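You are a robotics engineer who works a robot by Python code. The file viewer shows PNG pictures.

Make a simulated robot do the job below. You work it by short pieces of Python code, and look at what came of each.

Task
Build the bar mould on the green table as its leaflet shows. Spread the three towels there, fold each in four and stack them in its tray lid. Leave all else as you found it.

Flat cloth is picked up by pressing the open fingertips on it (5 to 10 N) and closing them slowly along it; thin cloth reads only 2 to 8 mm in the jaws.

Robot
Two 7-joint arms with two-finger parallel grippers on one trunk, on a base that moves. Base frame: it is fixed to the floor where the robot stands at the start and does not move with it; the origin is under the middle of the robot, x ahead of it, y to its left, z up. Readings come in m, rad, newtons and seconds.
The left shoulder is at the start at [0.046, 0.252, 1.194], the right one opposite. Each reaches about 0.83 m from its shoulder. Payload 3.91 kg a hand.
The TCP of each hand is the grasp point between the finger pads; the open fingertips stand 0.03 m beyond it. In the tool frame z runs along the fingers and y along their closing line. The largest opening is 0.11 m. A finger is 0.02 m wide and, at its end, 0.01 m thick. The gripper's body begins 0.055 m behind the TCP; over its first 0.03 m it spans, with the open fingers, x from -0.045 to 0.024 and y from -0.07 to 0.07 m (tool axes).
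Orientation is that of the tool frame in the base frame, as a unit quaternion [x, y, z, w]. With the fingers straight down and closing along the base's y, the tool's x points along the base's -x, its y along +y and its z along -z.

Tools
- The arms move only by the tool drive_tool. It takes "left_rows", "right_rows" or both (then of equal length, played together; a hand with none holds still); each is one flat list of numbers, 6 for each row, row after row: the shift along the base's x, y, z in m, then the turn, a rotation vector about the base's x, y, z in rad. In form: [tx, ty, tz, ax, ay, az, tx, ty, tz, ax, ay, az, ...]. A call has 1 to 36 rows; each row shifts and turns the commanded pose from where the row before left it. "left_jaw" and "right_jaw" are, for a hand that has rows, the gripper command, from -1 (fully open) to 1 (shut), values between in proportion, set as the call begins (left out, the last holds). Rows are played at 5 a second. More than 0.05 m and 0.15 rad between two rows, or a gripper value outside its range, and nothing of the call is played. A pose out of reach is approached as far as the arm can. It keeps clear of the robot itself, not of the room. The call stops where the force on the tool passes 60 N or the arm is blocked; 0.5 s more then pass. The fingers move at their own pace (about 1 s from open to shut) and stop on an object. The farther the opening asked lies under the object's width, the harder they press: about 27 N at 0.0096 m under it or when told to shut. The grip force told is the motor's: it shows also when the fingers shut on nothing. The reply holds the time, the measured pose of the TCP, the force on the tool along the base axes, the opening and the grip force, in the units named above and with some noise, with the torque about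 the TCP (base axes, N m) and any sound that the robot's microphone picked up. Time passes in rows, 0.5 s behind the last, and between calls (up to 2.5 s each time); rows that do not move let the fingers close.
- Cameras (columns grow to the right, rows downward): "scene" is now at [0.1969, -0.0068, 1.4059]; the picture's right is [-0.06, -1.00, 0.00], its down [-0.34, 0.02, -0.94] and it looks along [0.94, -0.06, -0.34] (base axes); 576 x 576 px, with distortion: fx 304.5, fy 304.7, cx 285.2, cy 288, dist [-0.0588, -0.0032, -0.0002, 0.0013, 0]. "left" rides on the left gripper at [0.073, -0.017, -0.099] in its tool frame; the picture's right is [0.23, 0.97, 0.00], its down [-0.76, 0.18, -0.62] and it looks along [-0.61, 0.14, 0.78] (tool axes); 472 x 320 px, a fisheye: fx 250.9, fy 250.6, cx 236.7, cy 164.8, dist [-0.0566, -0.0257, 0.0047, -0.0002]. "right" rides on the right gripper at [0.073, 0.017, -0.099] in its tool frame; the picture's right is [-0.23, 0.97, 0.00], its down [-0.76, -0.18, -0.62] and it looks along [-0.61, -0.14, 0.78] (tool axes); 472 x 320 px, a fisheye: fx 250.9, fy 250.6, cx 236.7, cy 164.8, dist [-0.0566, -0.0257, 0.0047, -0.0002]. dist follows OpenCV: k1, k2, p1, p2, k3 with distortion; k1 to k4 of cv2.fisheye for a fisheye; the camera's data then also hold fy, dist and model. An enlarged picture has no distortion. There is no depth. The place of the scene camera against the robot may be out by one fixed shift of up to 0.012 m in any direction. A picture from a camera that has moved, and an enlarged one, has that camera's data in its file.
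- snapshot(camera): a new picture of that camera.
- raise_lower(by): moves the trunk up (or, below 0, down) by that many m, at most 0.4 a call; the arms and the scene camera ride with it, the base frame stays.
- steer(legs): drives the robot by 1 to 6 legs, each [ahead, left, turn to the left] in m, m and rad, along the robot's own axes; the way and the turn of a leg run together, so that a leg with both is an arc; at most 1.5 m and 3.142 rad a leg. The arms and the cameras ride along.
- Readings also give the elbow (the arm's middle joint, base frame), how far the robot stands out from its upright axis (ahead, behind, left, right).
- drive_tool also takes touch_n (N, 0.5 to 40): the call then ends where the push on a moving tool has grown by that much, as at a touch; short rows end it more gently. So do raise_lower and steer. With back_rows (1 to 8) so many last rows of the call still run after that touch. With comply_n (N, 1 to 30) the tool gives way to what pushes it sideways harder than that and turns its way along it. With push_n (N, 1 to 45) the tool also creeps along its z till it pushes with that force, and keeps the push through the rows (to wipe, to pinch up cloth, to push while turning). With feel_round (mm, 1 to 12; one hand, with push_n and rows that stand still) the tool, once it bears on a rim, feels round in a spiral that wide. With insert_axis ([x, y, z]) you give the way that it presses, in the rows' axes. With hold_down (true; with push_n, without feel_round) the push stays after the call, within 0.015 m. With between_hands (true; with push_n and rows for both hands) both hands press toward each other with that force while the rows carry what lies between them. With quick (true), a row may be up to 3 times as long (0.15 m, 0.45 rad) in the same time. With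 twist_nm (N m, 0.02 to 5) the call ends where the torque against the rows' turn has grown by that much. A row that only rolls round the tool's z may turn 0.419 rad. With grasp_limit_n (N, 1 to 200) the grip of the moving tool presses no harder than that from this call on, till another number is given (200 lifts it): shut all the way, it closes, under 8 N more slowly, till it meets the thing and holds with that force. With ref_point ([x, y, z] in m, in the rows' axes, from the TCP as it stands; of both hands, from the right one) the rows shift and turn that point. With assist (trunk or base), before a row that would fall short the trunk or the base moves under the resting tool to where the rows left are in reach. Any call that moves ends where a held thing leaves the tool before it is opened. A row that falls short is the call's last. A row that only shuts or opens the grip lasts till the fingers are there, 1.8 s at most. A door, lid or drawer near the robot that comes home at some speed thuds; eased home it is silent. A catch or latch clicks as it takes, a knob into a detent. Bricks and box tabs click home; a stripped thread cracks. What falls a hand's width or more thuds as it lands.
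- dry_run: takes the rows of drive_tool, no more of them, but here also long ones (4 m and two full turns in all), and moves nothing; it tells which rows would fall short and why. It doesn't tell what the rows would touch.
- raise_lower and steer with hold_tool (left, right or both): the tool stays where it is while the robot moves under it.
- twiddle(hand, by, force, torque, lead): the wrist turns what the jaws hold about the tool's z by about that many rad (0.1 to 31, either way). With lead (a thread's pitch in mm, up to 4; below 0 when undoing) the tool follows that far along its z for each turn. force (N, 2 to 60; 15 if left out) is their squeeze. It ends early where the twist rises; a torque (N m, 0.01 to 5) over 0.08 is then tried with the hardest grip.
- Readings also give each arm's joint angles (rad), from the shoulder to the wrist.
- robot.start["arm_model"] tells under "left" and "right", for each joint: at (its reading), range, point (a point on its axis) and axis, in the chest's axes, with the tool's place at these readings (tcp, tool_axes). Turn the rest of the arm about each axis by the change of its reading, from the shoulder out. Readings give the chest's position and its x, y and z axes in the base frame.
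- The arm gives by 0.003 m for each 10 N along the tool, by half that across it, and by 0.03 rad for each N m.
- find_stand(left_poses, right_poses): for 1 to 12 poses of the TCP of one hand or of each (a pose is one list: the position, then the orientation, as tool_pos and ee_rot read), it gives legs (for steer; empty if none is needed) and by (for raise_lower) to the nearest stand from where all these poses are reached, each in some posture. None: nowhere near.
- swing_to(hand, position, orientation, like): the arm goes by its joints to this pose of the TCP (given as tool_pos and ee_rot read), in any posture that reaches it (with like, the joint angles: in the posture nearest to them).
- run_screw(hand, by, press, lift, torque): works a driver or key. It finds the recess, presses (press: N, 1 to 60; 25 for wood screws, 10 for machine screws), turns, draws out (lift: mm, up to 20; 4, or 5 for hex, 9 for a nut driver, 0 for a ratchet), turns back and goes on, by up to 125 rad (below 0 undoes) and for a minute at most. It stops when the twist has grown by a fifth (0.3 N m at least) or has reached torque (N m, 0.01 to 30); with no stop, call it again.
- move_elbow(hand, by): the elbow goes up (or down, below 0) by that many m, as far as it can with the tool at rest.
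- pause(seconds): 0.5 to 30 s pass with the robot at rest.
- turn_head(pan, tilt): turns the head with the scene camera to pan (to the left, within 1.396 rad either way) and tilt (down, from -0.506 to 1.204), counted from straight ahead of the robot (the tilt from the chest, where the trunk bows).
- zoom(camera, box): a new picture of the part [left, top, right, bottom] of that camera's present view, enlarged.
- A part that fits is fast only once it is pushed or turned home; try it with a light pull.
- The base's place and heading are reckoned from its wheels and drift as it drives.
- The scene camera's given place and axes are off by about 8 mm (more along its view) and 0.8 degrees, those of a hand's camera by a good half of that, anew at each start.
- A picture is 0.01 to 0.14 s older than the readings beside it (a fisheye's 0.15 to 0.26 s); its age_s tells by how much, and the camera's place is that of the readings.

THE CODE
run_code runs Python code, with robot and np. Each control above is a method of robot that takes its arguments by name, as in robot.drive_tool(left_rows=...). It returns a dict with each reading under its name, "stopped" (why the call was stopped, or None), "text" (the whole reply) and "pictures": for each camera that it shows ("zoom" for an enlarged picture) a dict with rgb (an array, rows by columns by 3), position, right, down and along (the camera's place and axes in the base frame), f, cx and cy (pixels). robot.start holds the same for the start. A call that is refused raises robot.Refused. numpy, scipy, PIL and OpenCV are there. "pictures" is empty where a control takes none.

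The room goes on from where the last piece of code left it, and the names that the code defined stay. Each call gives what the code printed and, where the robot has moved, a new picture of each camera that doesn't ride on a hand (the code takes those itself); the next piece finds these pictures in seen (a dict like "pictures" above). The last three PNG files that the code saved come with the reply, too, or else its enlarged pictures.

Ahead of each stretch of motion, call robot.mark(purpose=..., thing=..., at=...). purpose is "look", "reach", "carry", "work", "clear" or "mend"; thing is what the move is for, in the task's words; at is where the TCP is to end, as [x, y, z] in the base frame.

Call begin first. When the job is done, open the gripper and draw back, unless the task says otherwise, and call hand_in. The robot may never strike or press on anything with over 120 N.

Request:
begin()

```text
The code runs in /workdir/runs/start0.
time: 0.0
left_tool_pos: [0.2899, 0.0615, 1.3199]
left_ee_rot: [0.004, 1.0, -0.003, 0.002]
left_force: [0.0, 0.0, 0.0]
left_torque: [0.0, 0.0, 0.0]
left_gripper_width: 0.1101
left_grip_force: 0.0
left_joint angles: [2.737, 0.414, -1.447, 1.819, 2.416, -1.768, 1.539]
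left_elbow: [0.262, 0.3579, 1.4261]
right_tool_pos: [0.3027, -0.2056, 1.347]
right_ee_rot: [0.003, 1.0, -0.003, -0.002]
right_force: [0.0, 0.0, 0.0]
right_torque: [0.0, 0.0, 0.0]
right_gripper_width: 0.1101
right_grip_force: 0.0
right_joint angles: [0.014, 2.414, 1.178, 1.861, -0.599, 1.812, -2.072]
right_elbow: [0.147, -0.453, 1.442]
trunk travel left (down, up): [-0.452, 0.063]
robot x, y, heading: [-0.0015, -0.0005, 0.003]
stands out: [0.36, 0.28, 0.42, 0.53]
chest position: [0.0276, 0.0001, 1.2012]
chest axes: [[0.9375, 0.0, -0.3479], [0.0, 1.0, 0.0], [0.3479, 0.0, 0.9375]]
head pan, tilt: [-0.059, 0.351]
at 0 s; pictures: scene
```

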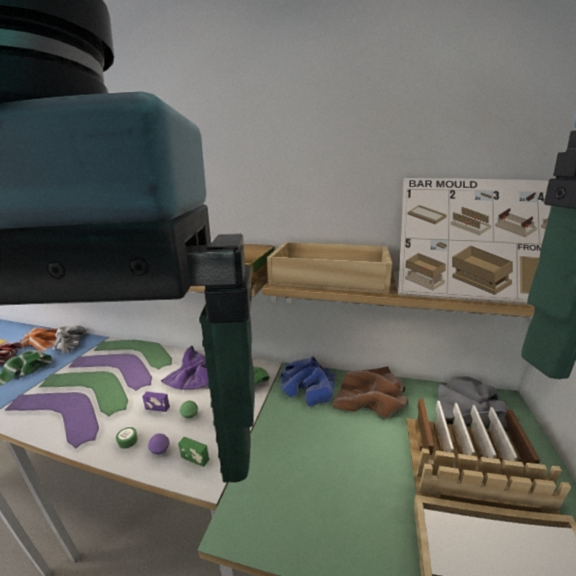

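```python
from PIL import Image
import cv2, json
print(robot.start.keys())
print(json.dumps({k:v for k,v in robot.start.items() if k not in ('pictures','text')}, default=str)[:4000])
def save(p,name):
    Image.fromarray(p['rgb']).save(name)
r=robot.zoom(camera='scene', box=[396,160,556,320])
print(r['text']); print({k:v for k,v in r['pictures']['zoom'].items() if k!='rgb'})
save(r['pictures']['zoom'],'z.png')
for c in ['left','right']:
    r=robot.snapshot(camera=c)
    save(r['pictures'][c],c+'.png')
    print({k:v for k,v in r['pictures'][c].items() if k!='rgb'})
```

```text
dict_keys(['stopped', 'text', 'time', 'left_tool_pos', 'left_ee_rot', 'left_force', 'left_torque', 'left_gripper_width', 'left_grip_force', 'left_joint angles', 'left_elbow', 'right_tool_pos', 'right_ee_rot', 'right_force', 'right_torque', 'right_gripper_width', 'right_grip_force', 'right_joint angles', 'right_elbow', 'trunk travel left (down, up)', 'robot x, y, heading', 'stands out', 'chest position', 'chest axes', 'head pan, tilt', 'pictures', 'arm_model'])
{"stopped": null, "time": 0.0, "left_tool_pos": [0.2899, 0.0615, 1.3199], "left_ee_rot": [0.004, 1.0, -0.003, 0.002], "left_force": [0.0, 0.0, 0.0], "left_torque": [0.0, 0.0, 0.0], "left_gripper_width": 0.1101, "left_grip_force": 0.0, "left_joint angles": [2.737, 0.414, -1.447, 1.819, 2.416, -1.768, 1.539], "left_elbow": [0.262, 0.3579, 1.4261], "right_tool_pos": [0.3027, -0.2056, 1.347], "right_ee_rot": [0.003, 1.0, -0.003, -0.002], "right_force": [0.0, 0.0, 0.0], "right_torque": [0.0, 0.0, 0.0], "right_gripper_width": 0.1101, "right_grip_force": 0.0, "right_joint angles": [0.014, 2.414, 1.178, 1.861, -0.599, 1.812, -2.072], "right_elbow": [0.147, -0.453, 1.442], "trunk travel left (down, up)": [-0.452, 0.063], "robot x, y, heading": [-0.0015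, -0.0005, 0.003], "stands out": [0.36, 0.28, 0.42, 0.53], "chest position": [0.0276, 0.0001, 1.2012], "chest axes": [[0.9375, 0.0, -0.3479], [0.0, 1.0, 0.0], [0.3479, 0.0, 0.9375]], "head pan, tilt": [-0.059, 0.351], "arm_model": {"left": {"at": [2.73633, 0.41312, -1.44618, 1.81811, 2.41501, -1.76784, 1.53868], "range": [[-1.15192, 2.96706], [-0.40143, 2.56563], [-2.56563, 2.56563], [0.03491, 2.51327], [-2.86234, 2.86234], [-2.00713, 2.00713], [-3.00197, 3.00197]], "point": [[0.02, 0.182, 0.0], [0.02, 0.252, 0.0], [0.056, 0.2921, 0.084], [0.1414, 0.3583, 0.2926], [0.1476, 0.2671, 0.3394], [0.1378, 0.0625, 0.3804], [0.1572, 0.0622, 0.3289]], "axis": [[0.0, -1.0, 0.0], [-0.919, 0.0, 0.3942], [-0.3611, -0.4014, -0.8417], [0.9316, -0.1138, -0.3453], [0.0469, 0.9794, -0.1963], [-0.9358, -0.0256, -0.3516], [-0.3518, 0.0046, 0.9361]], "slides": [false, false, false, false, false, false, false], "tcp": [0.2047, 0.0616, 0.2026], "tool_axes": [[-0.936, 0.0064, -0.3519], [0.0076, 1.0, -0.0021], [0.3518, -0.0046, -0.9361]]}, "right": {"at": [0.01414, 2.41362, 1.17827, 1.85965, -0.59952, 1.81078, -2.0724], "range": [[-1.15192, 2.96706], [-0.40143, 2.56563], [-2.56563, 2.56563], [0.03491, 2.51327], [-2.86234, 2.86234], [-2.00713, 2.00713], [-3.00197, 3.00197]], "point": [[0.02, -0.182, 0.0], [0.02, -0.252, 0.0], [0.0189, -0.3184, 0.0745], [0.0277, -0.4528, 0.267], [0.0661, -0.3824, 0.3313], [0.1416, -0.2047, 0.4111], [0.1606, -0.2049, 0.3595]], "axis": [[0.0, -1.0, 0.0], [-0.9999, 0.0, -0.0142], [-0.0106, -0.6654, 0.7464], [-0.9275, 0.2855, 0.2414], [0.3613, 0.8507, 0.3819], [-0.8201, 0.4848, -0.3041], [0.3452, -0.0048, -0.9385]], "slides": [false, false, false, false, false, false, false], "tcp": [0.2071, -0.2056, 0.2328], "tool_axes": [[-0.9385, 0.0045, -0.3452], [0.0058, 1.0, -0.0029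], [0.3452, -0.0048, -0.9385]]}}}
3.24 times; it has an f, cx and cy of its own
{'position': array([ 0.1969, -0.0068,  1.4059]), 'right': array([-0.0593, -0.9982,  0.    ]), 'down': array([-0.3423,  0.0203, -0.9394]), 'along': array([ 0.9377, -0.0557, -0.3429]), 'f': 985.8, 'cx': -361.4, 'cy': 454.9, 'age_s': 0.015}
{'position': array([0.2173, 0.0439, 1.4184]), 'right': array([-0.2193,  0.9757, -0.0057]), 'down': array([0.7599, 0.1746, 0.6262]), 'along': array([ 0.612 ,  0.133 , -0.7797]), 'f': 250.9, 'cx': 236.7, 'cy': 164.8, 'fy': 250.6, 'dist': array([-0.0566, -0.0257,  0.0047, -0.0002]), 'model': 'fisheye', 'age_s': 0.183}
{'position': array([ 0.2297, -0.1872,  1.4464]), 'right': array([ 0.2331,  0.9724, -0.0052]), 'down': array([ 0.7619, -0.1793,  0.6224]), 'along': array([ 0.6043, -0.149 , -0.7827]), 'f': 250.9, 'cx': 236.7, 'cy': 164.8, 'fy': 250.6, 'dist': array([-0.0566, -0.0257,  0.0047, -0.0002]), 'model': 'fisheye', 'age_s': 0.236}
at 0 s; pictures: z.png, left.png, right.png
```

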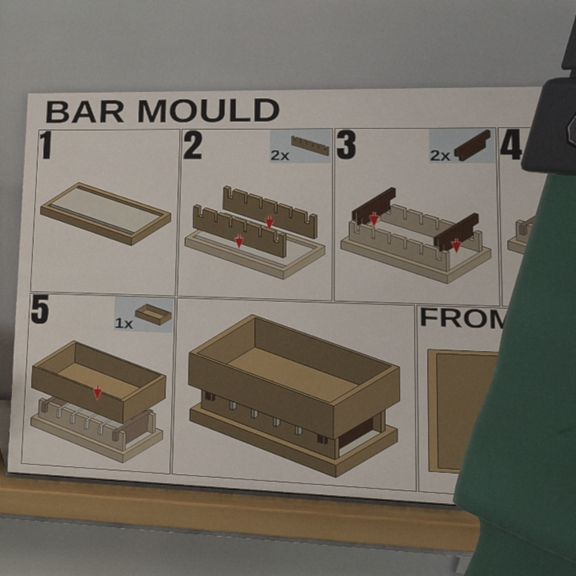

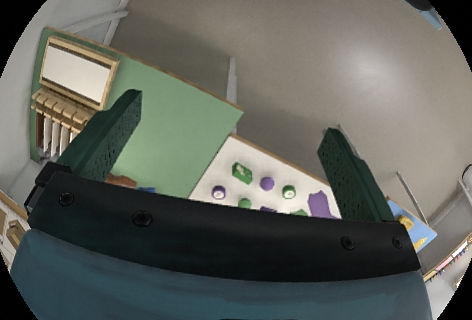

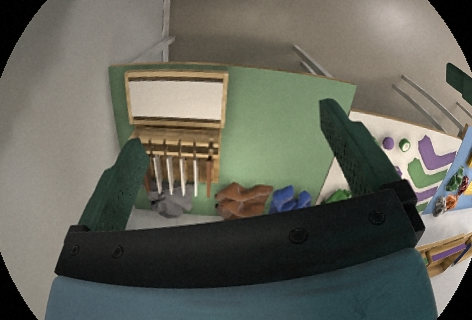

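```python
r=robot.zoom(camera='scene', box=[396,380,576,560]); save(r['pictures']['zoom'],'z1.png')
r=robot.zoom(camera='scene', box=[240,190,420,370]); save(r['pictures']['zoom'],'z2.png')
r=robot.zoom(camera='right', box=[100,50,270,220]); save(r['pictures']['zoom'],'z3.png')
```

```text
at 0 s; pictures: z1.png, z2.png, z3.png
```

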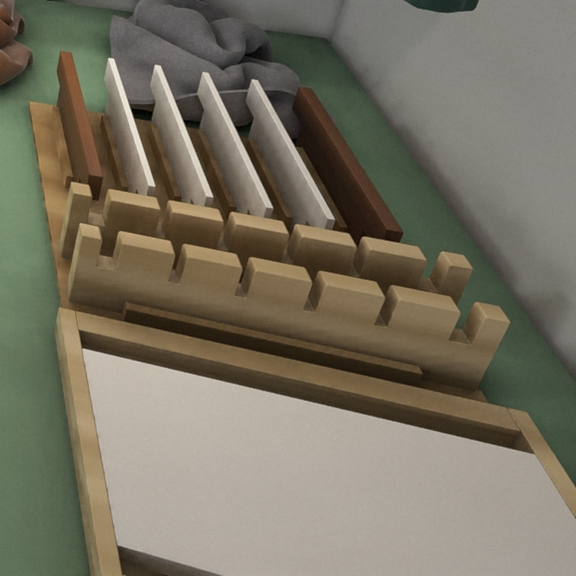

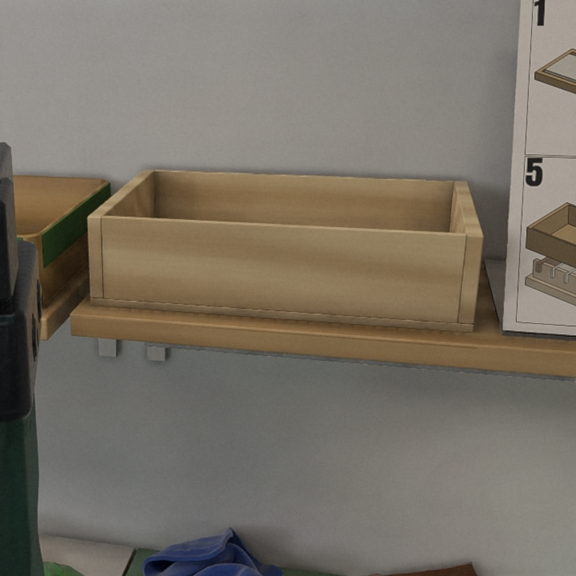

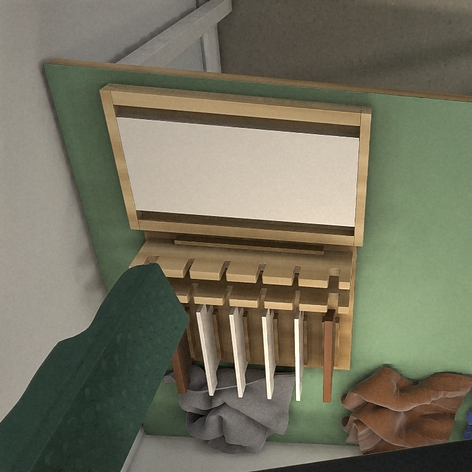

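```python
import numpy as np, cv2
from PIL import Image, ImageDraw
from scipy.spatial.transform import Rotation as Rot
np.set_printoptions(precision=4, suppress=True, linewidth=160)
def Kof(p):
    return np.array([[p['f'],0,p['cx']],[0,p.get('fy',p['f']),p['cy']],[0,0,1.]])
def Rof(p):
    R=np.array([p['right'],p['down'],p['along']],float).T
    U,_,Vt=np.linalg.svd(R); return U@Vt
def ray(p,u,v):
    pt=np.array([[[u,v]]],float)
    if p.get('dist') is None: xy=[(u-p['cx'])/p['f'],(v-p['cy'])/p.get('fy',p['f'])]
    elif p.get('model')=='fisheye':
        x=(u-p['cx'])/p['f']; y=(v-p['cy'])/p['fy']; td=np.hypot(x,y); k=p['dist']; t=td
        for i in range(20):
            f=t*(1+k[0]*t**2+k[1]*t**4+k[2]*t**6+k[3]*t**8)-td
            t-=f/(1+3*k[0]*t**2+5*k[1]*t**4+7*k[2]*t**6+9*k[3]*t**8)
        s=np.sin(t)/max(td,1e-9)
        d=Rof(p)@np.array([x*s,y*s,np.cos(t)]); return np.array(p['position'],float),d/np.linalg.norm(d)
    else: xy=cv2.undistortPointsIter(pt,Kof(p),np.array(p['dist'],float),None,None,(3,50,1e-9))[0,0]
    d=Rof(p)@np.array([xy[0],xy[1],1.]); return np.array(p['position'],float),d/np.linalg.norm(d)
def proj(p,P):
    P=np.atleast_2d(np.array(P,float)); Q=(P-np.array(p['position']))@Rof(p)
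    if p.get('dist') is None: 
        o=Q[:,:2]/Q[:,2:]
    elif p.get('model')=='fisheye':
        r=np.hypot(Q[:,0],Q[:,1]); t=np.arctan2(r,Q[:,2]); k=p['dist']
        td=t*(1+k[0]*t**2+k[1]*t**4+k[2]*t**6+k[3]*t**8); o=Q[:,:2]*(td/np.maximum(r,1e-9))[:,None]
    else:
        x=Q[:,0]/Q[:,2]; y=Q[:,1]/Q[:,2]; k1,k2,p1,p2,k3=p['dist']; r2=x*x+y*y; f=1+k1*r2+k2*r2**2+k3*r2**3
        o=np.stack([x*f+2*p1*x*y+p2*(r2+2*x*x), y*f+p1*(r2+2*y*y)+2*p2*x*y],1)
    return o*np.array([p['f'],p.get('fy',p['f'])])+np.array([p['cx'],p['cy']])
def onz(p,u,v,z):
    o,d=ray(p,u,v); return o+d*(z-o[2])/d[2]
def tri(*obs):
    A=np.zeros((3,3)); b=np.zeros(3); rs=[ray(*o) for o in obs]
    for o,d in rs:
        M=np.eye(3)-np.outer(d,d); A+=M; b+=M@o
    P=np.linalg.solve(A,b)
    return P,[round(float(np.linalg.norm((np.eye(3)-np.outer(d,d))@(P-o))),4) for o,d in rs]
def snap(c): return robot.snapshot(camera=c)['pictures'][c]
def zoom(c,box): return robot.zoom(camera=c,box=[float(b) for b in box])['pictures']['zoom']
S0=snap('scene'); L0=snap('left'); R0=snap('right')
print({k:v for k,v in S0.items() if k!='rgb'})
Z1=zoom('scene',[396,380,576,560]); Z3=zoom('right',[100,50,270,220])
print('table front-left corner',tri((S0,199,552),(R0,356,86),(L0,243,112)))
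print('base far-left corner',tri((Z1,58,309),(Z3,363,246)))
print('base far-right corner',tri((Z1,524,414),(Z3,130,228)))
print('white far-left', tri((Z1,83,348),(Z3,355,228)))
print('back left end top', tri((Z1,60,52),(Z3,330,402)))
```

```text
{'position': array([ 0.1969, -0.0068,  1.4059]), 'right': array([-0.0593, -0.9982,  0.    ]), 'down': array([-0.3423,  0.0203, -0.9394]), 'along': array([ 0.9377, -0.0557, -0.3429]), 'f': 304.5, 'cx': 285.2, 'cy': 288.0, 'fy': 304.7, 'dist': array([-0.0588, -0.0032, -0.0002,  0.0013,  0.    ]), 'model': 'radial', 'age_s': 0.015}
table front-left corner (array([0.5582, 0.139 , 0.7188]), [0.005, 0.0019, 0.0032])
base far-left corner (array([ 0.6171, -0.3192,  0.7577]), [0.0076, 0.0076])
base far-right corner (array([ 0.5091, -0.6127,  0.7772]), [0.0096, 0.0096])
white far-left (array([ 0.5833, -0.3217,  0.7632]), [0.0067, 0.0067])
back left end top (array([ 0.8769, -0.4443,  0.794 ]), [0.0101, 0.0101])
at 0 s; pictures: 011_zoom.png, 012_zoom.png
```

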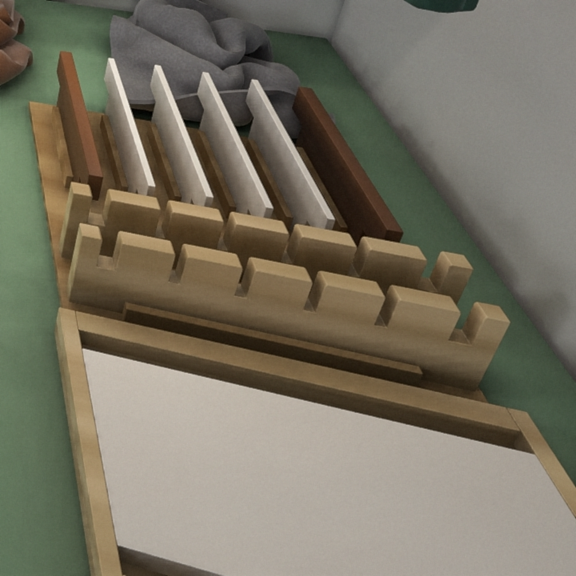

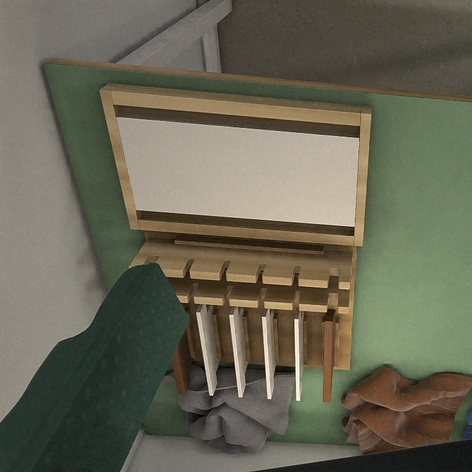

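```python
def ortho(p,x0,x1,y0,y1,z,res=0.002,grid=0.1,name=None):
    # picture up = +x, picture left = +y
    xs=np.arange(x1,x0,-res); ys=np.arange(y1,y0,-res)
    X,Y=np.meshgrid(xs,ys,indexing='ij'); P=np.stack([X.ravel(),Y.ravel(),np.full(X.size,z)],1)
    uv=proj(p,P).astype(np.float32); front=((P-p['position'])@np.array(p['along']))>0.02
    uv[~front]=-10
    im=cv2.remap(p['rgb'],uv[:,0].reshape(X.shape),uv[:,1].reshape(X.shape),cv2.INTER_CUBIC)
    I=Image.fromarray(im); d=ImageDraw.Draw(I,'RGBA')
    if grid:
        for x in np.arange(np.ceil(x0/grid)*grid,x1,grid):
            v=(x1-x)/res; d.line([(0,v),(im.shape[1],v)],fill=(255,255,0,70)); d.text((2,v-10),'%.2f'%x,fill=(255,0,0,255))
        for y in np.arange(np.ceil(y0/grid)*grid,y1,grid):
            u=(y1-y)/res; d.line([(u,0),(u,im.shape[0])],fill=(255,255,0,70)); d.text((u+2,2),'%.2f'%y,fill=(255,0,0,255))
    if name: I.save(name)
    return I
ortho(S0,0.1,1.5,-1.0,0.6,0.73,name='o1.png'); ortho(R0,0.1,1.5,-1.0,0.6,0.73,name='o2.png'); ortho(L0,-0.2,1.2,-1.0,0.6,0.73,name='o3.png')
```

```text
at 0 s; pictures: o1.png, o2.png, o3.png
```

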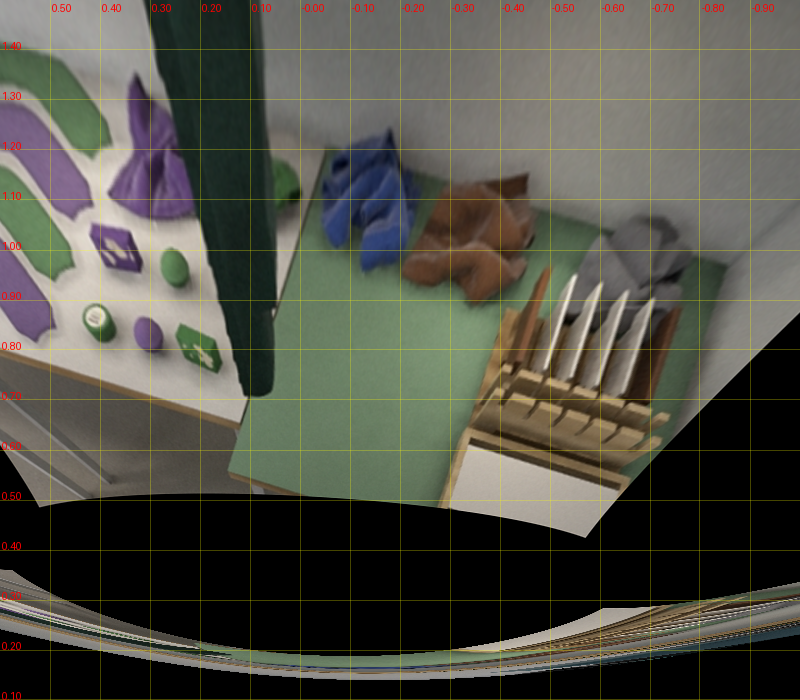

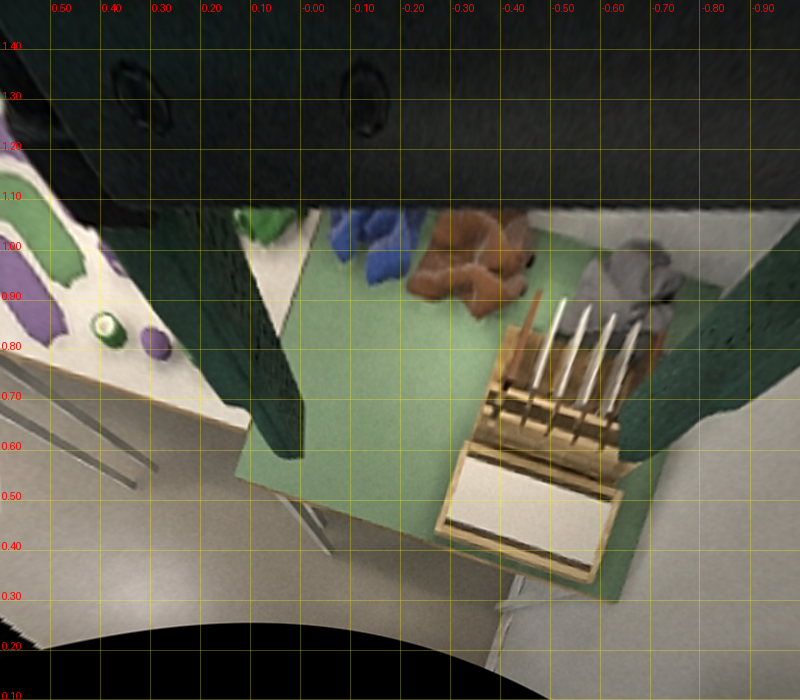

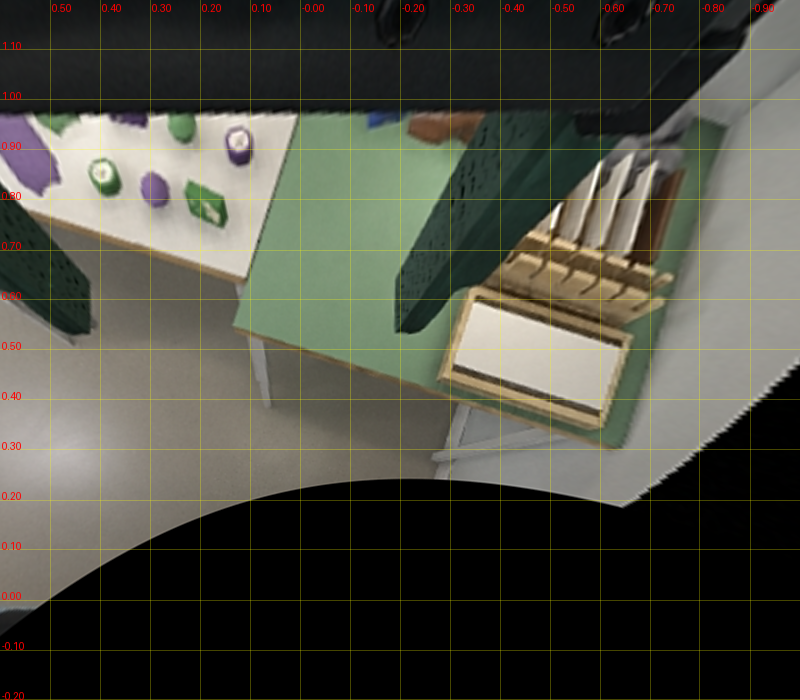

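```python
ortho(R0,-0.6,1.2,-1.2,0.8,0.0,res=0.003,grid=0.2,name='o2.png'); ortho(L0,-0.8,1.2,-1.2,1.2,0.0,res=0.003,grid=0.2,name='o3.png')
Image.fromarray(np.vstack([cv2.resize(L0['rgb'],None,fx=2,fy=2,interpolation=cv2.INTER_CUBIC),cv2.resize(R0['rgb'],None,fx=2,fy=2,interpolation=cv2.INTER_CUBIC)])).save('lr.png')
print([m for m in dir(robot) if not m.startswith('_')])
```

```text
['Refused', 'start']
at 0 s; pictures: o2.png, o3.png, lr.png
```

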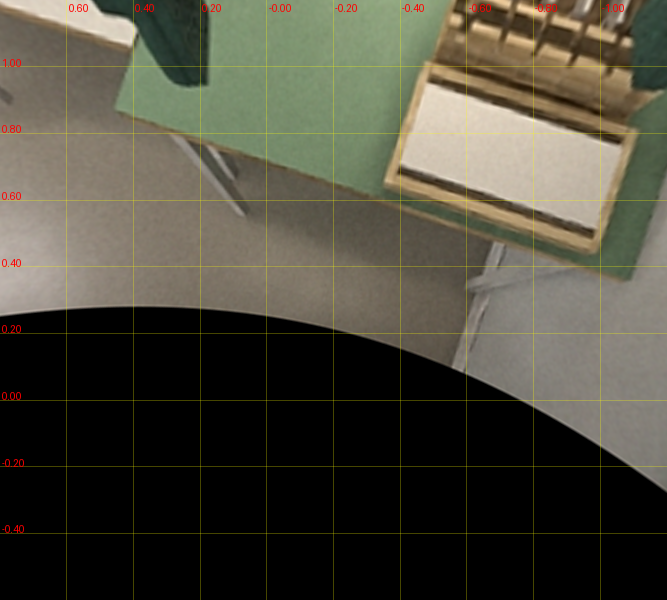

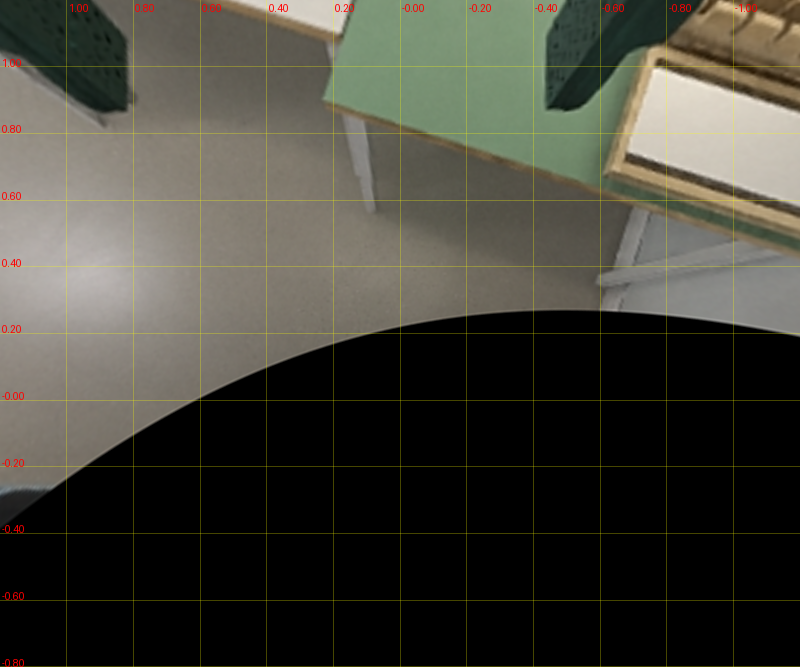

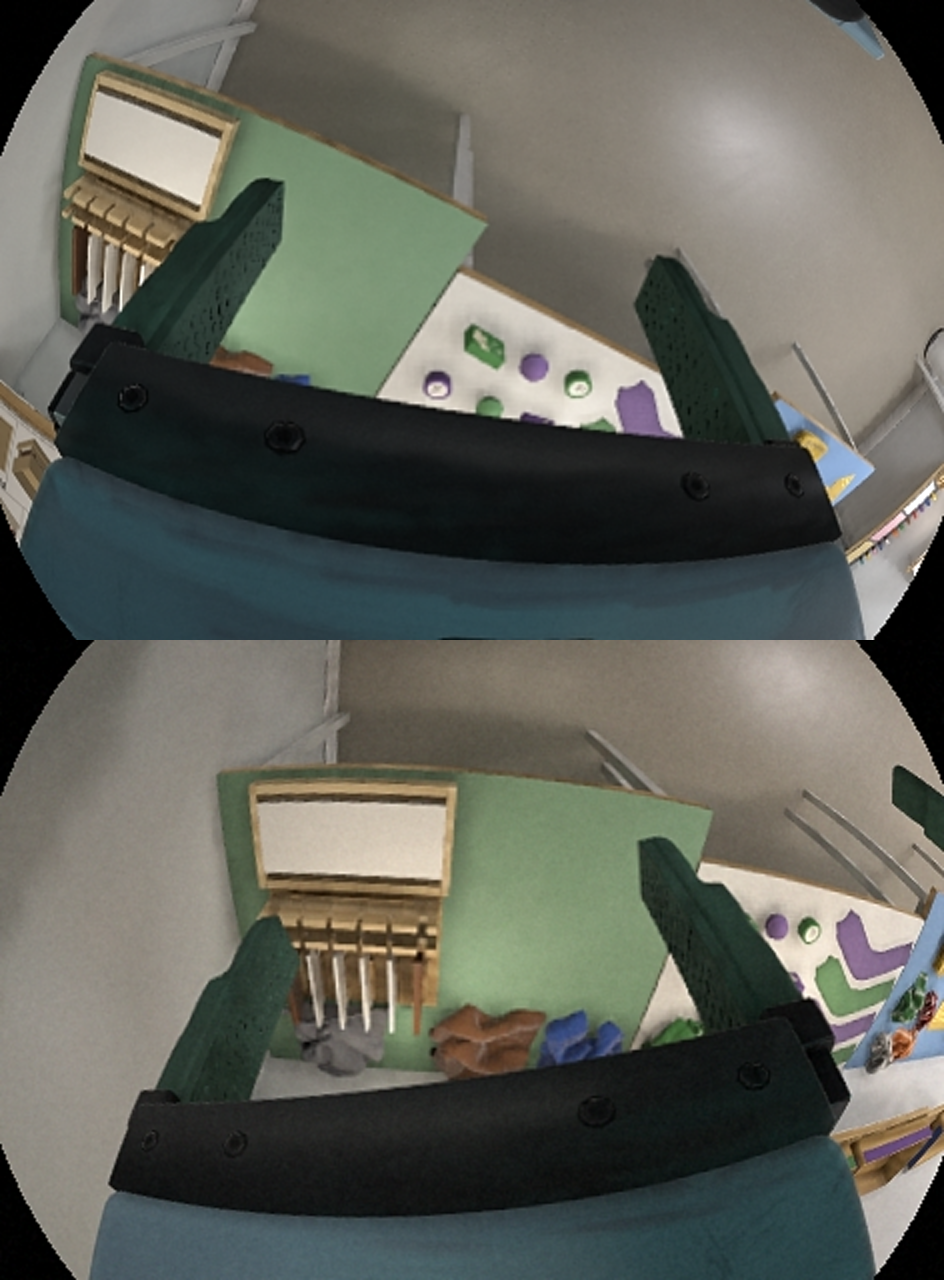

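```python
TH=np.radians(-17.6)
def setframe(th):
    global TH,EU,EV,RT
    TH=th; EU=np.array([np.cos(TH),np.sin(TH),0]); EV=np.array([-np.sin(TH),np.cos(TH),0]); RT=np.array([EU,EV,[0,0,1]]).T
setframe(TH)
def W(u,v=None,z=None):
    p=np.array(u,float) if v is None else np.array([u,v,z],float)
    return p@RT.T
def U(P): return np.array(P,float)@RT
RD=Rot.from_quat([0,1,0,0])
def ori(yaw=0,pitch=0,roll=0):
    # yaw about z (deg, from table-ahead); pitch>0 : fingers lean away from robot (along the yawed ahead); roll about the yawed ahead
    return Rot.from_euler('z',TH+np.radians(yaw))*Rot.from_euler('x',np.radians(roll))*Rot.from_euler('y',-np.radians(pitch))*RD
def pose(u,v,z,R): return [float(x) for x in list(W(u,v,z))+list(R.as_quat())]
print(U(ori(0,30).apply([0,0,1])))
def fs(**k):
    r=robot.find_stand(**k); print(r['text'])
fs(right_poses=[pose(0.58,-0.44,0.8,ori()),pose(0.58,-0.16,0.8,ori()),pose(0.85,-0.44,0.8,ori()),pose(0.85,-0.16,0.8,ori()),pose(0.85,-0.44,0.9,ori()),pose(0.72,-0.3,0.8,ori(90))])
fs(right_poses=[pose(1.05,-0.35,0.76,ori(0,30))])
fs(right_poses=[pose(1.05,-0.35,0.76,ori(0,0))])
fs(left_poses=[pose(1.05,0.2,0.76,ori(0,30))])
```

```text
[ 0.5   -0.    -0.866]
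legs: [[0.3, -0.15, 0.0]]
by: 0.0
legs: [[0.3, -0.15, 0.0]]
by: -0.1
legs: [[0.3, -0.225, 0.0], [0.0, 0.0, 0.262]]
by: -0.1
legs: [[0.375, -0.15, 0.0], [0.0, 0.0, -0.262]]
by: -0.1
at 0 s; pictures: scene
```

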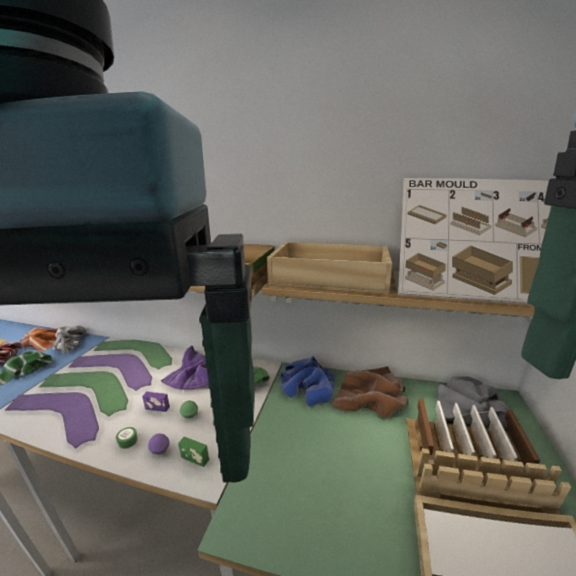

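```python
robot.mark(purpose='look', thing='green table and the floor before it', at=[0.3027,-0.2056,1.347])
r=robot.turn_head(pan=-0.3, tilt=1.1); print(r['text'])
S1=snap('scene'); print({k:v for k,v in S1.items() if k!='rgb'})
```

```text
time: 1.1
left_tool_pos: [0.2899, 0.0615, 1.3199]
left_ee_rot: [0.004, 1.0, -0.003, 0.002]
left_force: [0.1, -0.1, 0.0]
left_torque: [0.01, 0.01, 0.0]
left_gripper_width: 0.1101
left_grip_force: 0.1
left_joint angles: [2.737, 0.414, -1.447, 1.819, 2.416, -1.768, 1.539]
left_elbow: [0.262, 0.3579, 1.4261]
right_tool_pos: [0.3027, -0.2056, 1.347]
right_ee_rot: [0.003, 1.0, -0.003, -0.002]
right_force: [-0.1, -0.1, 0.1]
right_torque: [0.02, -0.01, 0.0]
right_gripper_width: 0.1101
right_grip_force: 0.1
right_joint angles: [0.014, 2.414, 1.178, 1.861, -0.6, 1.812, -2.072]
right_elbow: [0.147, -0.453, 1.442]
trunk travel left (down, up): [-0.452, 0.063]
robot x, y, heading: [-0.0015, -0.0005, 0.003]
stands out: [0.36, 0.28, 0.42, 0.53]
chest position: [0.0275, 0.0001, 1.2012]
chest axes: [[0.9375, 0.0, -0.3479], [0.0, 1.0, 0.0], [0.3479, 0.0, 0.9375]]
head pan, tilt: [-0.087, 0.442]
cut short: leg 1
{'position': array([ 0.1947, -0.0098,  1.3955]), 'right': array([-0.0877, -0.9961,  0.    ]), 'down': array([-0.4257,  0.0375, -0.9041]), 'along': array([ 0.9006, -0.0793, -0.4274]), 'f': 304.5, 'cx': 285.2, 'cy': 288.0, 'fy': 304.7, 'dist': array([-0.0588, -0.0032, -0.0002,  0.0013,  0.    ]), 'model': 'radial', 'age_s': 0.044}
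at 1 s; pictures: scene
```

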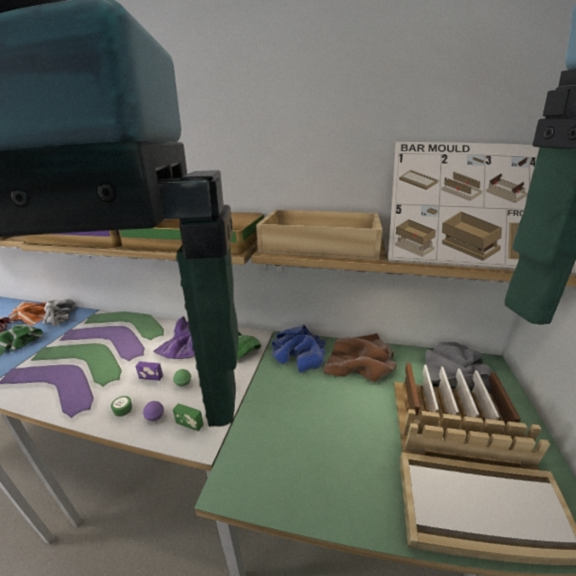

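```python
AM=robot.start['arm_model']
ST=dict(robot.start)
def upd(r):
    for k,v in r.items():
        if k not in ('pictures',): ST[k]=v
    return r
upd(r)
def fk_chest(h,q):
    m=AM[h]; T=np.eye(4); pts=[]; axs=[]
    for i in range(7):
        a=np.array(m['axis'][i]); a/=np.linalg.norm(a); p=np.array(m['point'][i])
        pts.append(T[:3,:3]@p+T[:3,3]); axs.append(T[:3,:3]@a)
        R=Rot.from_rotvec(a*(q[i]-m['at'][i])).as_matrix(); A=np.eye(4); A[:3,:3]=R; A[:3,3]=p-R@p
        T=T@A
    tcp=T[:3,:3]@np.array(m['tcp'])+T[:3,3]; R=T[:3,:3]@np.array(m['tool_axes']).T
    return tcp,R,np.array(pts),np.array(axs)
def chest(st=None):
    st=st or ST
    return np.array(st['chest position']),np.array(st['chest axes']).T
def fk(h,q,ch=None):
    c,C=ch or chest(); t,R,p,a=fk_chest(h,q)
    return C@t+c,C@R,p@C.T+c,a@C.T
for h in ('left','right'):
    t,R,p,a=fk(h,ST[h+'_joint angles']); print(h,t,Rot.from_matrix(R).as_quat()); print(p)
def ik_path(h,q,poses,ch=None,qref=None,kn=0.0):
    q=np.array(q,float); rng=np.array(AM[h]['range']); out=[]
    for P,Rg in poses:
        for it in range(60):
            t,R,p,a=fk(h,q,ch)
            e=np.r_[P-t,(Rg*Rot.from_matrix(R).inv()).as_rotvec()]
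            if np.linalg.norm(e)<2e-4: break
            J=np.vstack([np.cross(a,t-p).T,a.T])
            dq=J.T@np.linalg.solve(J@J.T+1e-4*np.eye(6),e)
            q=np.clip(q+dq*min(1,0.2/np.abs(dq).max()),rng[:,0]+0.02,rng[:,1]-0.02)
        out.append((q.copy(),p.copy(),np.linalg.norm(e)))
    return out
def cur(h): return np.array(ST[h+'_tool_pos'],float),Rot.from_quat(ST[h+'_ee_rot'])
def interp(P0,R0_,P1,R1,n):
    rv=(R1*R0_.inv()).as_rotvec()
    return [(P0+(P1-P0)*k/n,Rot.from_rotvec(rv*k/n)*R0_) for k in range(1,n+1)]
for h,tg in (('right',[0.40,-0.2,1.0]),('left',[0.38,0.28,1.0])):
    P,Rr=cur(h)
    for q,p,e in ik_path(h,ST[h+'_joint angles'],interp(P,Rr,np.array(tg),RD,8)):
        print(h,q,'elbow',p[3],'v',U(p[3])[1].round(3),round(e,4))
```

```text
left [0.2897 0.0621 1.3198] [ 0.0029  1.     -0.002   0.0018]
[[0.0462 0.1821 1.1942]
 [0.0462 0.2521 1.1942]
 [0.1092 0.2923 1.2605]
 [0.2617 0.3587 1.4264]
 [0.2838 0.2675 1.4681]
 [0.289  0.0628 1.5098]
 [0.2892 0.0626 1.4548]]
right [ 0.3024 -0.2057  1.347 ] [ 0.0021  1.     -0.0038 -0.0019]
[[ 0.0462 -0.1819  1.1942]
 [ 0.0462 -0.2519  1.1942]
 [ 0.0712 -0.3183  1.2645]
 [ 0.1464 -0.4526  1.4419]
 [ 0.2048 -0.3821  1.4887]
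 [ 0.3032 -0.2043  1.5369]
 [ 0.303  -0.2046  1.4819]]
right [-0.0362  2.383   1.1435  1.9655 -0.6631  1.7077 -2.0566] elbow [ 0.1571 -0.4611  1.4301] v -0.392 0.0
right [-0.0936  2.3633  1.1034  2.0526 -0.7373  1.6061 -2.0417] elbow [ 0.1694 -0.4665  1.4188] v -0.393 0.0
right [-0.1587  2.3548  1.0576  2.1208 -0.8219  1.5059 -2.0256] elbow [ 0.1837 -0.4692  1.4077] v -0.392 0.0
right [-0.2315  2.3577  1.0069  2.1694 -0.9157  1.4073 -2.0076] elbow [ 0.2    -0.469   1.3965] v -0.387 0.0
right [-0.3117  2.3716  0.9531  2.1972 -1.016   1.3108 -1.9875] elbow [ 0.2182 -0.4661  1.3846] v -0.378 0.0
right [-0.3986  2.3955  0.899   2.2034 -1.1191  1.2174 -1.9658] elbow [ 0.238  -0.4606  1.3712] v -0.367 0.0
right [-0.4914  2.428   0.8477  2.1879 -1.2206  1.1284 -1.9436] elbow [ 0.2589 -0.4528  1.3558] v -0.353 0.0
right [-0.5893  2.4668  0.8022  2.1512 -1.3157  1.0451 -1.9226] elbow [ 0.2799 -0.443   1.3375] v -0.338 0.0
left [ 2.6742  0.5132 -1.4815  1.9531  2.3515 -1.7142  1.5249] elbow [0.2677 0.3894 1.4034] v 0.452 0.0001
left [ 2.6101  0.6109 -1.5237  2.0664  2.2736 -1.6707  1.5016] elbow [0.2699 0.4184 1.3785] v 0.48 0.0001
left [ 2.5433  0.7073 -1.5733  2.1579  2.1811 -1.6346  1.4663] elbow [0.2685 0.4455 1.3519] v 0.506 0.0001
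left [ 2.4735  0.8022 -1.6296  2.2261  2.0748 -1.6035  1.4178] elbow [0.2631 0.4705 1.3244] v 0.528 0.0001
left [ 2.401   0.8938 -1.6911  2.269   1.9577 -1.5735  1.3552] elbow [0.254  0.4928 1.297 ] v 0.547 0.0001
left [ 2.3267  0.9793 -1.755   2.2852  1.8358 -1.5396  1.2794] elbow [0.2418 0.5119 1.2711] v 0.561 0.0
left [ 2.252   1.0543 -1.8178  2.2738  1.7169 -1.4968  1.1934] elbow [0.2283 0.5271 1.248 ] v 0.571 0.0
left [ 2.1781  1.1145 -1.8764  2.2354  1.6095 -1.4413  1.1015] elbow [0.2154 0.5382 1.2285] v 0.578 0.0001
at 1 s; pictures: none, as the robot has not moved
```

```python
def show(r,hs=('left','right')):
    s='t=%.1f stopped=%s'%(r['time'],r['stopped'])
    for h in hs:
        if h+'_tool_pos' in r:
            Rr=Rot.from_quat(r[h+'_ee_rot'])
            s+='\n %s uvz=%s zax=%s yax=%s F=%s Tq=%s w=%.4f g=%.1f elbow=%s q=%s'%(h,U(r[h+'_tool_pos']),U(Rr.apply([0,0,1])).round(3),U(Rr.apply([0,1,0])).round(3),U(r[h+'_force']).round(1),U(r[h+'_torque']).round(2),r[h+'_gripper_width'],r[h+'_grip_force'],U(r[h+'_elbow']).round(3),np.round(r[h+'_joint angles'],2))
    known=('time','left_','right_','trunk travel','robot x','stands out','chest','head pan')
    ex=[l for l in r['text'].split('\n') if not l.startswith(known) or 'mean' in l]
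    if ex: s+='\n  >> '+' | '.join(ex)
    print(s)
def path_samples(P0,R0_,wps,step=0.04,astep=0.12,ease=True,blend=0.0):
    # wps: list of (P,R); returns dense path + cumulative cost (in rows)
    Ps=[np.array(P0,float)];Rs=[R0_]
    for P,R in wps:
        P=np.array(P,float); R=R if R is not None else Rs[-1]
        d=np.linalg.norm(P-Ps[-1]); a=(R*Rs[-1].inv()).magnitude()
        n=max(1,int(np.ceil(max(d/0.002,a/0.006))))
        for p,r_ in interp(Ps[-1],Rs[-1],P,R,n): Ps.append(p);Rs.append(r_)
    Ps=np.array(Ps)
    if blend>0 and len(Ps)>5:
        k=int(blend/0.002); Q=Ps.copy(); n=len(Ps)
        for i in range(n):
            w=min(k,i,n-1-i); Q[i]=Ps[i-w:i+w+1].mean(0)
        Ps=Q
    c=[0]
    for i in range(1,len(Ps)): c.append(c[-1]+max(np.linalg.norm(Ps[i]-Ps[i-1])/step,(Rs[i]*Rs[i-1].inv()).magnitude()/astep,1e-9))
    return Ps,Rs,np.array(c)
def sample(Ps,Rs,c,n,ease=True):
    if ease and n>=4:
        w=np.ones(n); w[0]=0.6; w[-1]=0.45
        if n>=6: w[-2]=0.8
    else: w=np.ones(n)
    s=np.cumsum(w)/w.sum()*c[-1]; out=[]
    for x in s:
        i=min(max(np.searchsorted(c,x),1),len(c)-1); f=(x-c[i-1])/(c[i]-c[i-1]); f=min(max(f,0),1)
        out.append((Ps[i-1]+(Ps[i]-Ps[i-1])*f,Rot.from_rotvec((Rs[i]*Rs[i-1].inv()).as_rotvec()*f)*Rs[i-1]))
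    return out
def torows(P0,R0_,poses):
    rows=[]
    for P,R in poses:
        rows+=list(P-P0)+list((R*R0_.inv()).as_rotvec()); P0,R0_=P,R
    return [float(x) for x in rows]
CMD={}
def start_pose(h):
    return CMD.get(h) or cur(h)
def plan(step=0.04,astep=0.12,blend=0.03,n=None,**hw):
    ps={h:path_samples(*start_pose(h),w,step,astep,blend=blend) for h,w in hw.items() if w is not None}
    m=max(p[2][-1] for p in ps.values())
    if n is None: n=int(np.ceil(m+(1.15 if m>2.5 else 0)-1e-6)); n=max(n,1)
    return {h:sample(*p,n) for h,p in ps.items()}
def play(pl,hold=0,dry=False,quiet=False,**kw):
    n=len(next(iter(pl.values())))
    a={h+'_rows':torows(*start_pose(h),p)+[0.0]*(6*hold) for h,p in pl.items()}
    if dry:
        r=robot.dry_run(**a); print('dry:',r['text']); return r
    N=n+hold; nch=int(np.ceil(N/36)); sz=int(np.ceil(N/nch))
    for i in range(0,N,sz):
        r=upd(robot.drive_tool(**{k:v[6*i:6*(i+sz)] for k,v in a.items()},**kw))
        if r['stopped']: break
    for h in pl:
        P,R=pl[h][-1]; Pm,Rm=cur(h)
        CMD.pop(h,None)
    if not quiet: show(r,list(pl))
    return r
def go(left=None,right=None,step=0.04,astep=0.12,blend=0.03,n=None,**kw):
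    return play(plan(step,astep,blend,n,left=left,right=right),**kw)
robot.mark(purpose='look', thing='green table (hands lowered to a ready pose, clear of the head)', at=[0.40,-0.2,1.0])
r=go(left=[([0.36,0.30,1.0],RD)],right=[([0.40,-0.2,1.0],RD)])
```

```text
t=3.9 stopped=None
 left uvz=[0.253  0.3953 0.9997] zax=[-0.003  0.003 -1.   ] yax=[-0.299  0.954  0.004] F=[0.3 0.5 0.1] Tq=[-0.07  0.03  0.01] w=0.1101 g=0.0 elbow=[0.012 0.584 1.224] q=[ 2.2   1.21 -1.9   2.3   1.6  -1.46  1.07]
 right uvz=[ 0.4426 -0.07    0.9995] zax=[ 0.004 -0.001 -1.   ] yax=[-0.306  0.952 -0.002] F=[-0.4 -0.1  0. ] Tq=[ 0.03 -0.05  0.  ] w=0.1101 g=0.1 elbow=[ 0.408 -0.352  1.31 ] q=[-0.69  2.4   0.93  2.15 -1.38  1.15 -1.9 ]
  >> left joints allow a turn about the tool's z of: [4.014, -1.92] | right joints allow a turn about the tool's z of: [4.887, -1.047]
at 4 s; pictures: scene
```

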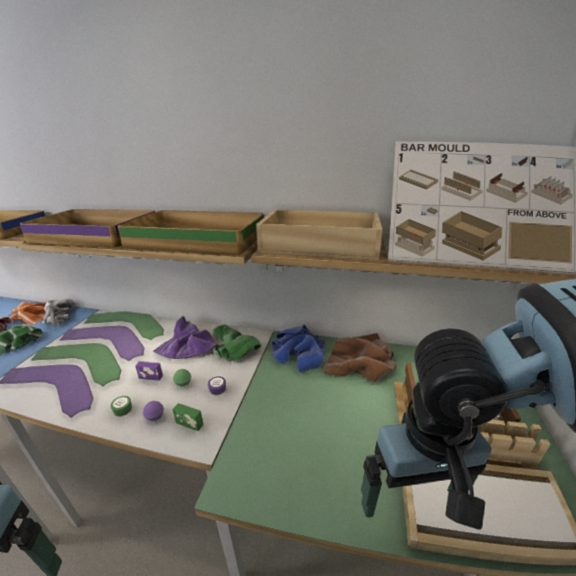

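```python
S2=snap('scene')
ZL=zoom('scene',[480,140,576,236]); save(ZL,'z1.png')
z=zoom('scene',[385,115,576,306]); save(z,'z2.png')
L1=snap('left'); R1=snap('right')
Image.fromarray(np.vstack([cv2.resize(L1['rgb'],None,fx=2,fy=2,interpolation=cv2.INTER_CUBIC),cv2.resize(R1['rgb'],None,fx=2,fy=2,interpolation=cv2.INTER_CUBIC)])).save('lr.png')
print(ST['stands out'],ST['chest position'])
```

```text
[0.45, 0.28, 0.62, 0.53] [0.0279, -0.0, 1.2008]
at 4 s; pictures: z1.png, z2.png, lr.png
```

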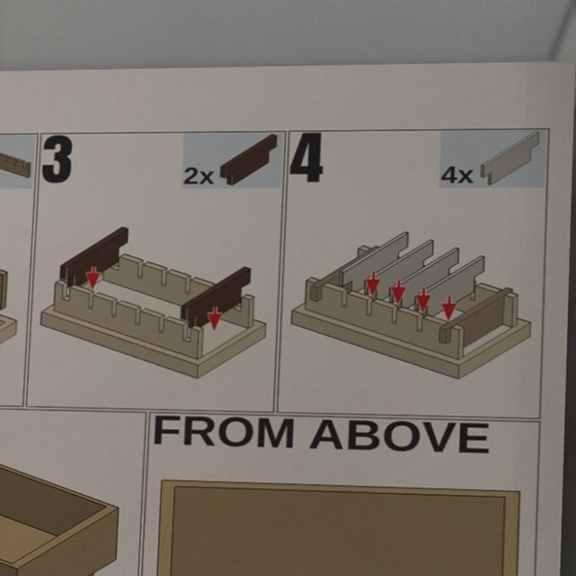

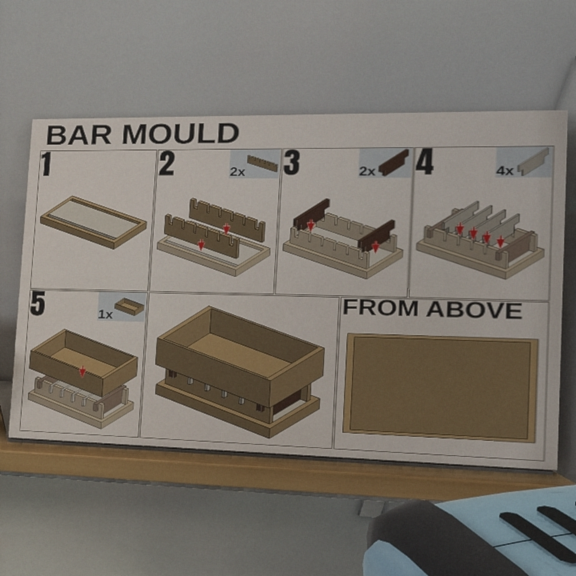

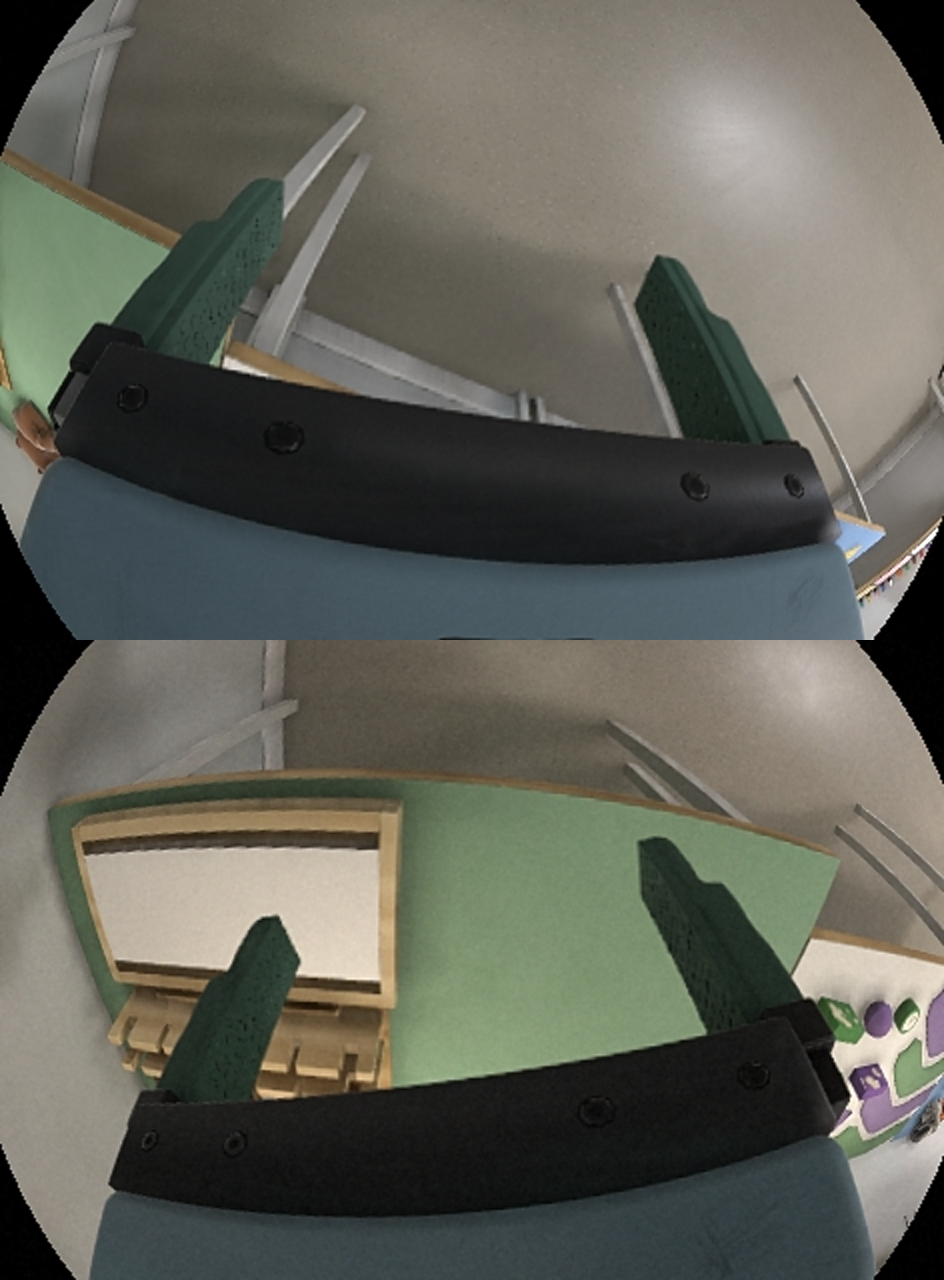

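```python
z=zoom('scene',[500,150,576,210]); save(z,'z1.png')
z=zoom('scene',[436,205,506,265]); save(z,'z2.png')
r=upd(robot.turn_head(pan=-0.1, tilt=1.15)); show(r,[]); print(r['head pan, tilt'])
S3=snap('scene'); print({k:v for k,v in S3.items() if k!='rgb'})
```

```text
t=5.3 stopped=None
[-0.098, 1.148]
{'position': array([ 0.1516, -0.0068,  1.3284]), 'right': array([-0.0981, -0.9952,  0.    ]), 'down': array([-0.9076,  0.0895, -0.4102]), 'along': array([ 0.4082, -0.0403, -0.912 ]), 'f': 304.5, 'cx': 285.2, 'cy': 288.0, 'fy': 304.7, 'dist': array([-0.0588, -0.0032, -0.0002,  0.0013,  0.    ]), 'model': 'radial', 'age_s': 0.027}
at 5 s; pictures: scene, z1.png, z2.png
```

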